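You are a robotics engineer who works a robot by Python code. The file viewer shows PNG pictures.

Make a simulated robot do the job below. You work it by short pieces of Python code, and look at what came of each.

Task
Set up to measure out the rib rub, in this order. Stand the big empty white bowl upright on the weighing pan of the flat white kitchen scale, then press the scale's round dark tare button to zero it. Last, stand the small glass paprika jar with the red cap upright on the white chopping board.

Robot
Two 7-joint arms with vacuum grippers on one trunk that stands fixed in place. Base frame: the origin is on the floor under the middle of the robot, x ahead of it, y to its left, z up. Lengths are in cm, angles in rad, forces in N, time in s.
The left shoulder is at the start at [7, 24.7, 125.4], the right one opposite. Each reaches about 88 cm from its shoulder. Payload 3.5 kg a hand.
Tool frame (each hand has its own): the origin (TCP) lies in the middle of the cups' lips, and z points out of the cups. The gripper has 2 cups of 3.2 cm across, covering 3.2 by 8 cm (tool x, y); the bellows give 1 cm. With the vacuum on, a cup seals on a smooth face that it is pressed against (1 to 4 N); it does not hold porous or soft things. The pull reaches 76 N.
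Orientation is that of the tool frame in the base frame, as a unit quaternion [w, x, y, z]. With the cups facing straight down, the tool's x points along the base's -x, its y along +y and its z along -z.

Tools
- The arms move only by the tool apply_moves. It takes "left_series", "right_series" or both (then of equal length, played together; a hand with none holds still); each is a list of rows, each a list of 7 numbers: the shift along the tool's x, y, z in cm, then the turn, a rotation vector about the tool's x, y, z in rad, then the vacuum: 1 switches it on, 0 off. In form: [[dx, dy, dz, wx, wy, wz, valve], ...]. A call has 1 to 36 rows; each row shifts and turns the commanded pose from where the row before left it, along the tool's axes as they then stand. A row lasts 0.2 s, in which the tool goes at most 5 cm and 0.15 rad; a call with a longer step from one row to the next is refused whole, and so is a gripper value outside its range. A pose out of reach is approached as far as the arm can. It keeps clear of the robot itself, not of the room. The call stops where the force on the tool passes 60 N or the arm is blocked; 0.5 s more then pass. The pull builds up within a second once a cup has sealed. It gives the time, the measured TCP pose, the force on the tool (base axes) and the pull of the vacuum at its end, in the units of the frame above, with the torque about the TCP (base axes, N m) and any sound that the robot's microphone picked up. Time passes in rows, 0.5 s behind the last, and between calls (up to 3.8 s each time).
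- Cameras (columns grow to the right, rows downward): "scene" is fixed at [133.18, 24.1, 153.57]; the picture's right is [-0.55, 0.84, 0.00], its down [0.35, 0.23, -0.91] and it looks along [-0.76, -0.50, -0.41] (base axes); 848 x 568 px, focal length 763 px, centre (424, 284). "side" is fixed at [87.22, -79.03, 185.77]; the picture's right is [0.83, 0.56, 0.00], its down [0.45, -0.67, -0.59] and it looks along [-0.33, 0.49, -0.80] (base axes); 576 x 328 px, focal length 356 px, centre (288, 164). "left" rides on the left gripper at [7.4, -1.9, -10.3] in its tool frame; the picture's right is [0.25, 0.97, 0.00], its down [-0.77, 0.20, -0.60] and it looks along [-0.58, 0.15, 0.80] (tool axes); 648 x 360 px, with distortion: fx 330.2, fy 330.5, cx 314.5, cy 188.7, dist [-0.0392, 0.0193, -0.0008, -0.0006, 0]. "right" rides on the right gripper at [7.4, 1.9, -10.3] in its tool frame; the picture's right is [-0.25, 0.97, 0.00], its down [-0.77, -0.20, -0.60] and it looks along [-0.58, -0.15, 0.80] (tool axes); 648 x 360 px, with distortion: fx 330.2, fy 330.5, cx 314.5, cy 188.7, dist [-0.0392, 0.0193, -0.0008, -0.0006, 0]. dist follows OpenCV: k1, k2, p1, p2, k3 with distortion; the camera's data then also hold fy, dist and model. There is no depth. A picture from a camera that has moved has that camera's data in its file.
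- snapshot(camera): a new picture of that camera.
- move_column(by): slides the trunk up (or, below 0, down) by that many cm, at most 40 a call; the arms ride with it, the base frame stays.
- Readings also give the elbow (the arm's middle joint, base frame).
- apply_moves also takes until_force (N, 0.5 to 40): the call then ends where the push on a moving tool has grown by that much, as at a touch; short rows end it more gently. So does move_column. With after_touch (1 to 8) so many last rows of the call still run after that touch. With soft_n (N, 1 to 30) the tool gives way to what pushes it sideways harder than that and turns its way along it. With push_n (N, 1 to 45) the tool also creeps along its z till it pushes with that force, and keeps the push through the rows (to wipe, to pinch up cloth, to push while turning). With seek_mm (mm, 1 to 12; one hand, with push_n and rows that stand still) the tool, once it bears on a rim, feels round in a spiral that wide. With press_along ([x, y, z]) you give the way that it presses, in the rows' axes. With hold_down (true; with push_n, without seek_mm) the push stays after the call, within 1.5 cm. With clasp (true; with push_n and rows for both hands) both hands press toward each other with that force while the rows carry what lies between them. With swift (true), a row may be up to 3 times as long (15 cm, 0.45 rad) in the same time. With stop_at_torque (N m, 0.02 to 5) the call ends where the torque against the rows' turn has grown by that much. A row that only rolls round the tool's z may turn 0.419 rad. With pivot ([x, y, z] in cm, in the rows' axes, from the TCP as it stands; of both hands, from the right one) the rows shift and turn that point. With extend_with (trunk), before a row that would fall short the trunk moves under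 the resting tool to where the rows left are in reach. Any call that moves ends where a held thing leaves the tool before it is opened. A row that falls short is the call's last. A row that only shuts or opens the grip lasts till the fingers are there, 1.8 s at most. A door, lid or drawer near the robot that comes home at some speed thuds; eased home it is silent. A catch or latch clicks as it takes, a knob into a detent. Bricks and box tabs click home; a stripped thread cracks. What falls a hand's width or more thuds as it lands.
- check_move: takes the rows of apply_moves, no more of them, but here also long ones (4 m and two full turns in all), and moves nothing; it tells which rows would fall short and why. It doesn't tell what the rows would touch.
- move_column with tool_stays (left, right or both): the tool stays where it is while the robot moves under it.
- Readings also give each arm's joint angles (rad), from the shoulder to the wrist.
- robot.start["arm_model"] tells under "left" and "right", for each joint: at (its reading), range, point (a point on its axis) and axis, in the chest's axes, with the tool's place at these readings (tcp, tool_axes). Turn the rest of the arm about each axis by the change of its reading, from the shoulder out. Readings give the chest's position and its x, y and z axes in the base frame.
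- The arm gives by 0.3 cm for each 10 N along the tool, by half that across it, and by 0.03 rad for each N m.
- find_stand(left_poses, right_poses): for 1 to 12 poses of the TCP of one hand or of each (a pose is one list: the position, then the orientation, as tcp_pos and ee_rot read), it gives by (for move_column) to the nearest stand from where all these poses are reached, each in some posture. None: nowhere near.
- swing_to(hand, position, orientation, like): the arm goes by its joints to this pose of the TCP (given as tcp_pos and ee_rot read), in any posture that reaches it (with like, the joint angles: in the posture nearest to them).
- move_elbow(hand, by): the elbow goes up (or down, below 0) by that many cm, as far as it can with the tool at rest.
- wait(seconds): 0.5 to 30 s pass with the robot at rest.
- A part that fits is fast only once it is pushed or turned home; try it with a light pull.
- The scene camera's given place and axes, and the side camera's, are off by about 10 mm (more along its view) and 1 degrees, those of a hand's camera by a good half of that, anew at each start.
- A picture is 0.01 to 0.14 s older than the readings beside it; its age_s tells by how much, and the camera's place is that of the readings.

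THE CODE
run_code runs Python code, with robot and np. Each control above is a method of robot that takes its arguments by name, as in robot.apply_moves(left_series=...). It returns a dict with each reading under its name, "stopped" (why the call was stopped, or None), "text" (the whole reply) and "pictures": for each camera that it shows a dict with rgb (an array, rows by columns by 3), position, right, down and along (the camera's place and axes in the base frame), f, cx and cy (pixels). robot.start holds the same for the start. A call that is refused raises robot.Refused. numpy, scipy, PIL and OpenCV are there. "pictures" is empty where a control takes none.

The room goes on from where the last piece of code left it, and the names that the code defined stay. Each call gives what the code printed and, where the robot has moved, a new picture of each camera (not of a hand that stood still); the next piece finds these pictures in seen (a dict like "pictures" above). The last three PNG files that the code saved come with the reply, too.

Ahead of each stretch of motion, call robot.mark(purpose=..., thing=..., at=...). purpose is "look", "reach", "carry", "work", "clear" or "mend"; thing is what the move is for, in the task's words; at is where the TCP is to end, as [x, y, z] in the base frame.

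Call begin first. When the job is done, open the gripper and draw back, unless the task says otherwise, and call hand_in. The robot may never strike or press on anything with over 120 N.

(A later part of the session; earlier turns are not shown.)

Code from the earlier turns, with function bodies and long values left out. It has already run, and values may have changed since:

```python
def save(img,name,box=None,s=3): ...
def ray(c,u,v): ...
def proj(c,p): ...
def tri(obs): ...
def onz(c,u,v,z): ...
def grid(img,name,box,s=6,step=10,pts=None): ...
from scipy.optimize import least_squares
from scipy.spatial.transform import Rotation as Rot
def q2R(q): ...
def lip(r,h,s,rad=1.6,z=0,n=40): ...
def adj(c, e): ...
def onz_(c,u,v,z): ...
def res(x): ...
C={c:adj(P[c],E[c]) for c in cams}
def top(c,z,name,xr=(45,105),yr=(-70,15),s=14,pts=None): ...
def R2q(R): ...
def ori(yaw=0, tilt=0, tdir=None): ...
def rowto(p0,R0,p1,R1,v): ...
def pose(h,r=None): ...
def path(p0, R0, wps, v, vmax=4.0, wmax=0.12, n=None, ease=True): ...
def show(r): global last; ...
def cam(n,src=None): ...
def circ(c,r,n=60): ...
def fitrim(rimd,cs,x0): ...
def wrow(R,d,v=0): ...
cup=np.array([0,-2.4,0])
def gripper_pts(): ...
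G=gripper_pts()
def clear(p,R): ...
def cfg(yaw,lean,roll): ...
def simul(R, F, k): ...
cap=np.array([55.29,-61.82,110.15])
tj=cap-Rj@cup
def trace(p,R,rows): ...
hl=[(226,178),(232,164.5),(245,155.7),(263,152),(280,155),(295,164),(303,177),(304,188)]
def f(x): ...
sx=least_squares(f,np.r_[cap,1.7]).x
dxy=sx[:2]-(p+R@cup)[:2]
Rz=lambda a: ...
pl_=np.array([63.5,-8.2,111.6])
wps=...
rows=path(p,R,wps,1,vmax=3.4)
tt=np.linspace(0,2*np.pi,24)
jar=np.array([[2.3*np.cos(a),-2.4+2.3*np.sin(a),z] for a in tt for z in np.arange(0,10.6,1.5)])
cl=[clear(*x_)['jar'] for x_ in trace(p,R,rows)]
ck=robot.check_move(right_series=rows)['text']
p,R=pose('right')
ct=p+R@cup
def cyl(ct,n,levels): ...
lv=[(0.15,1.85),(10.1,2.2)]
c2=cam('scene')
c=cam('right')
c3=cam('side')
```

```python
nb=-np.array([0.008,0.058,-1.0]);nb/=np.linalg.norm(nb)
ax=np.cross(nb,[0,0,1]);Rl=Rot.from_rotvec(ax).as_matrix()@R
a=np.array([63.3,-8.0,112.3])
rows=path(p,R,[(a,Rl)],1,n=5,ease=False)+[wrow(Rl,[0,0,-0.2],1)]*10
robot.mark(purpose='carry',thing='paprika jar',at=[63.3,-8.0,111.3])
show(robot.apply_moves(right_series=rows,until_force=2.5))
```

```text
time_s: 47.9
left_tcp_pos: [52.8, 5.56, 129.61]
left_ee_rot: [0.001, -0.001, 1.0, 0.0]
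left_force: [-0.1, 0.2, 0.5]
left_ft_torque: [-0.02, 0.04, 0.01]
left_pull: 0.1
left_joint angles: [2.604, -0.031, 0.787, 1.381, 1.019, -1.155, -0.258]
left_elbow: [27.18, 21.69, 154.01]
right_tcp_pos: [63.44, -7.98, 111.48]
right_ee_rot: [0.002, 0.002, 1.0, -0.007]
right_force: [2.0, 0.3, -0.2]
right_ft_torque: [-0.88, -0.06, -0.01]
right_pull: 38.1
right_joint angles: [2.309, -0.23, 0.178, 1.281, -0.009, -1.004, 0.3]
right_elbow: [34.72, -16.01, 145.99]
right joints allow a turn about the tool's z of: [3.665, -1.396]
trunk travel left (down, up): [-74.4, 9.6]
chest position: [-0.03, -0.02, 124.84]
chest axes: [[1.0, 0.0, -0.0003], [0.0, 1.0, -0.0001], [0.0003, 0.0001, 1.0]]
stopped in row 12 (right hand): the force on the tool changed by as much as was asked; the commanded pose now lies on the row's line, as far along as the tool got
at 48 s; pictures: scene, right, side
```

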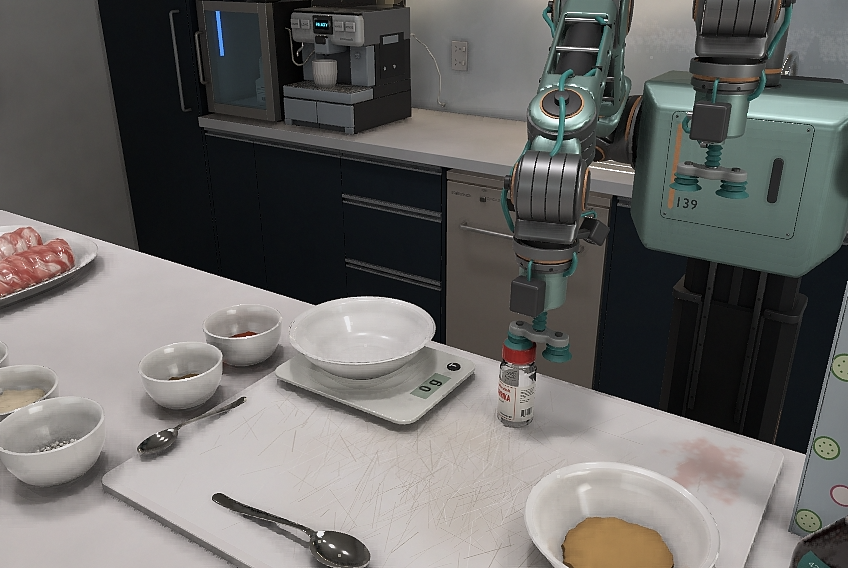

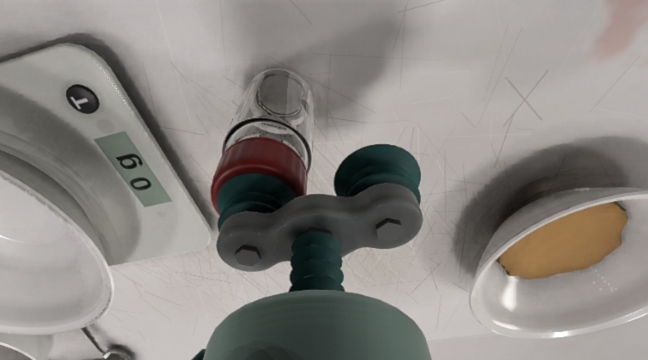

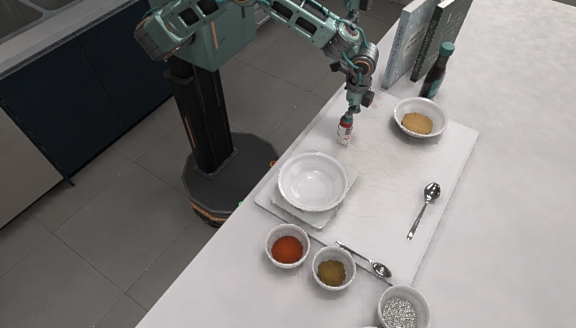

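```python
p,R=pose('right');end=np.array([56,-14,126.])
robot.mark(purpose='clear',thing='paprika jar',at=end.tolist())
r=robot.apply_moves(right_series=[[0,0,0,0,0,0,0]]*2);last=r
print(r['right_pull'],r['right_force'],r['right_tcp_pos'],r['right_ee_rot'])
if r['right_pull']<2:
    p,R=pose('right')
    rows=path(p,R,[(p+[0,0,4],R),(end,ori(0,0))],0,vmax=3.2)
    show(robot.apply_moves(right_series=rows))
    s={k:robot.snapshot(camera=k)['pictures'][k] for k in('scene','side','left')}
    save(s['scene']['rgb'],'a.png',(260,270,600,460),4)
    top(cam('side',s),101.1,'b.png')
```

```text
0.1 [0.5, 0.4, -0.4] [63.35, -8.16, 111.63] [0.0, 0.002, 1.0, 0.014]
time_s: 50.8
left_tcp_pos: [52.78, 5.56, 129.62]
left_ee_rot: [0.001, -0.001, 1.0, 0.0]
left_force: [-0.8, 0.4, 0.2]
left_ft_torque: [-0.04, -0.04, -0.02]
left_pull: 0.1
left_joint angles: [2.604, -0.031, 0.787, 1.381, 1.019, -1.155, -0.257]
left_elbow: [27.18, 21.69, 154.01]
right_tcp_pos: [56.15, -14.07, 126.13]
right_ee_rot: [-0.001, -0.003, 1.0, 0.001]
right_force: [0.8, 0.0, -0.2]
right_ft_torque: [-0.01, 0.02, 0.01]
right_pull: 0.1
right_joint angles: [2.698, -0.103, 0.169, 1.527, -0.052, -1.161, 0.239]
right_elbow: [25.18, -20.54, 155.61]
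right joints allow a turn about the tool's z of: [3.665, -2.094]
trunk travel left (down, up): [-74.4, 9.6]
chest position: [-0.04, -0.02, 124.84]
chest axes: [[1.0, 0.0, -0.0001], [0.0, 1.0, -0.0001], [0.0001, 0.0001, 1.0]]
at 51 s; pictures: scene, right, side, a.png, b.png
```

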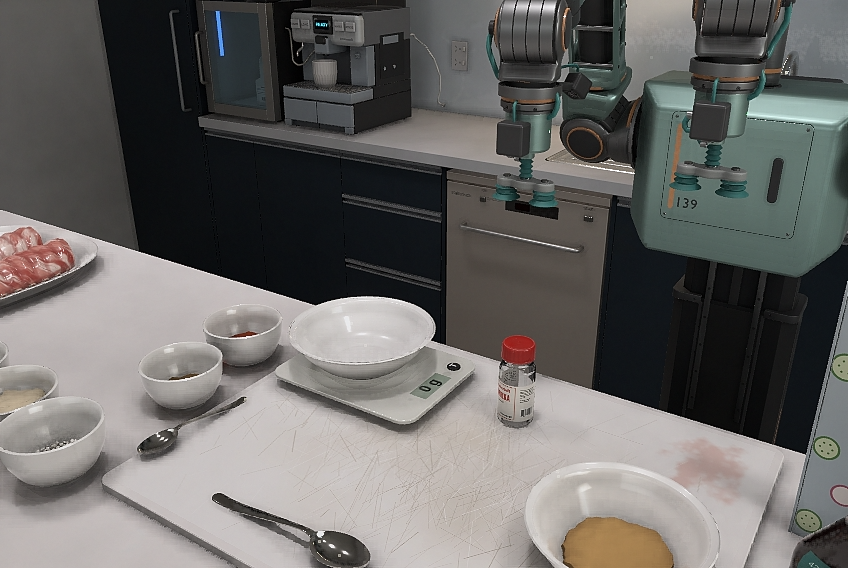

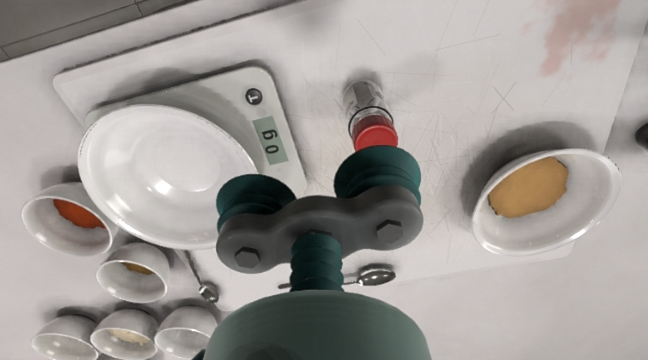

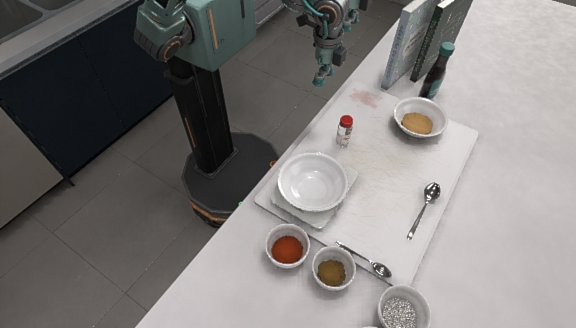

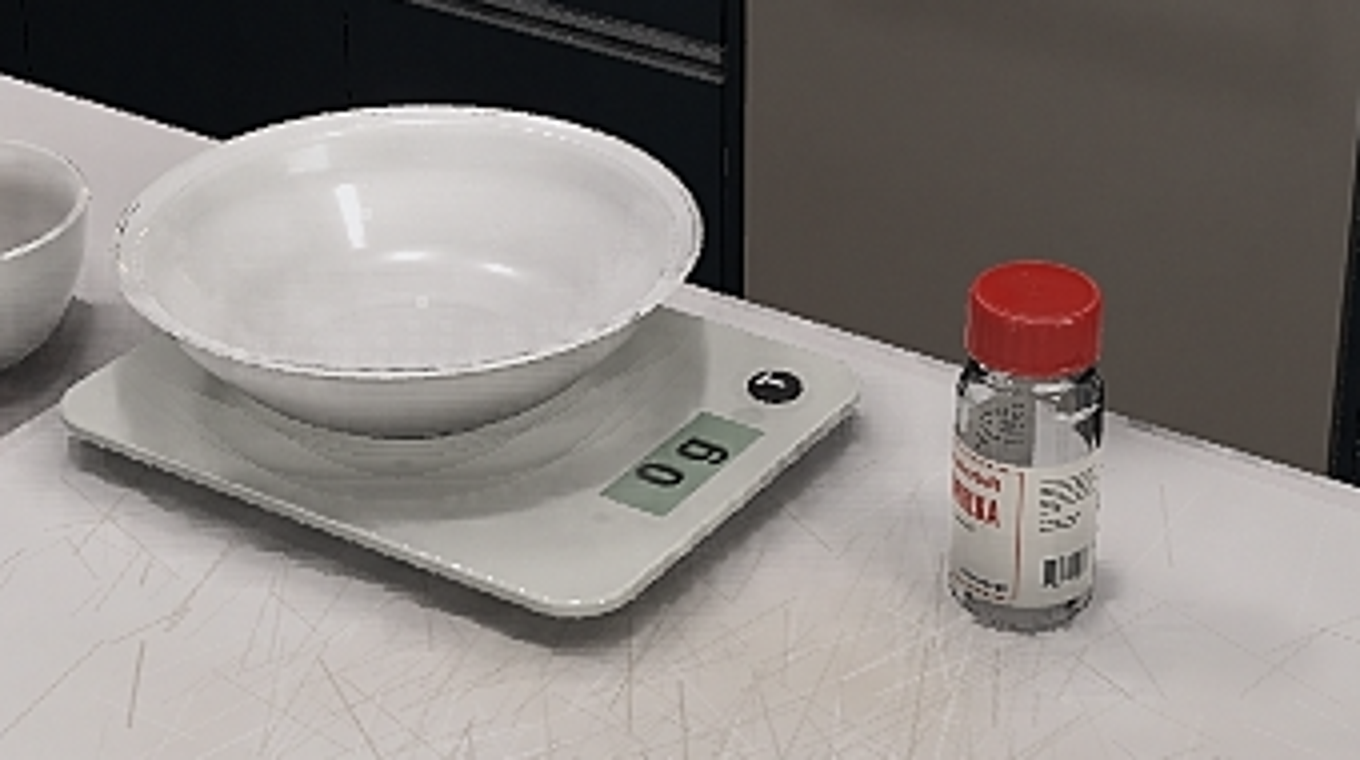

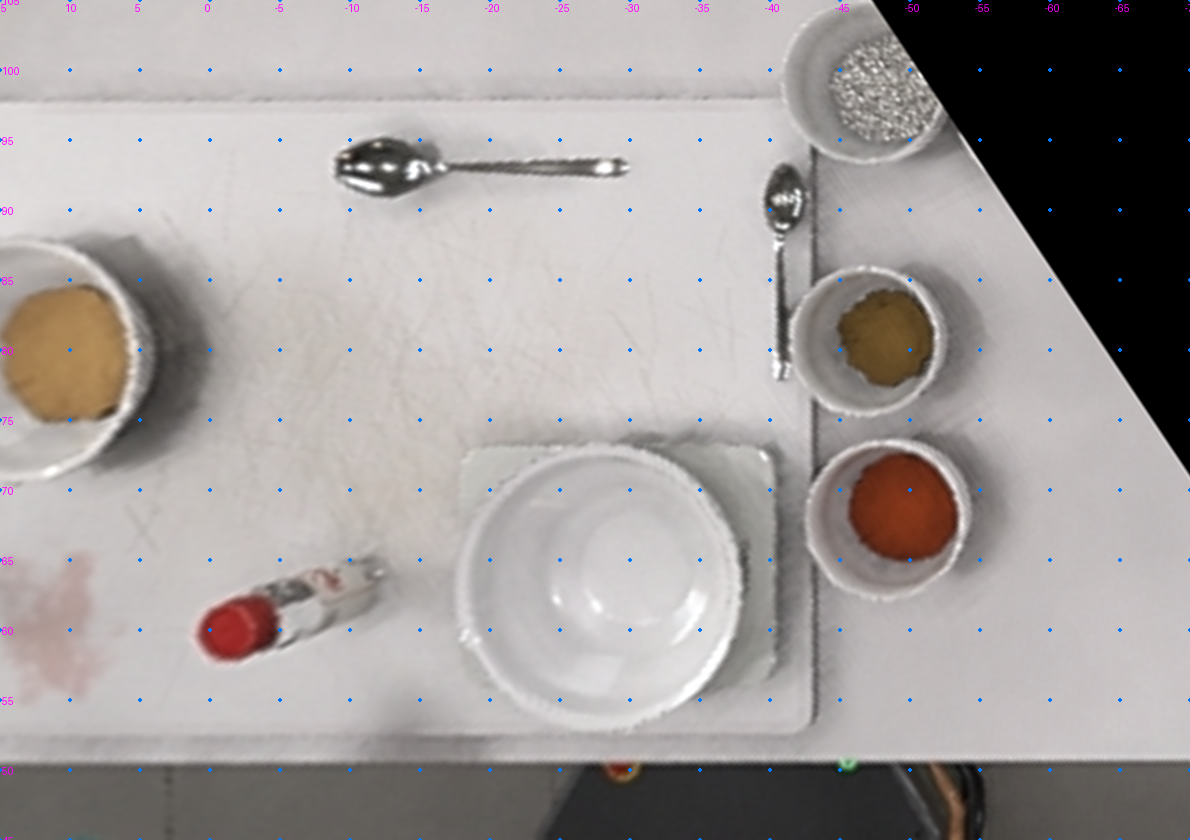

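Request:
hand_in()

```text
Handed in.
```

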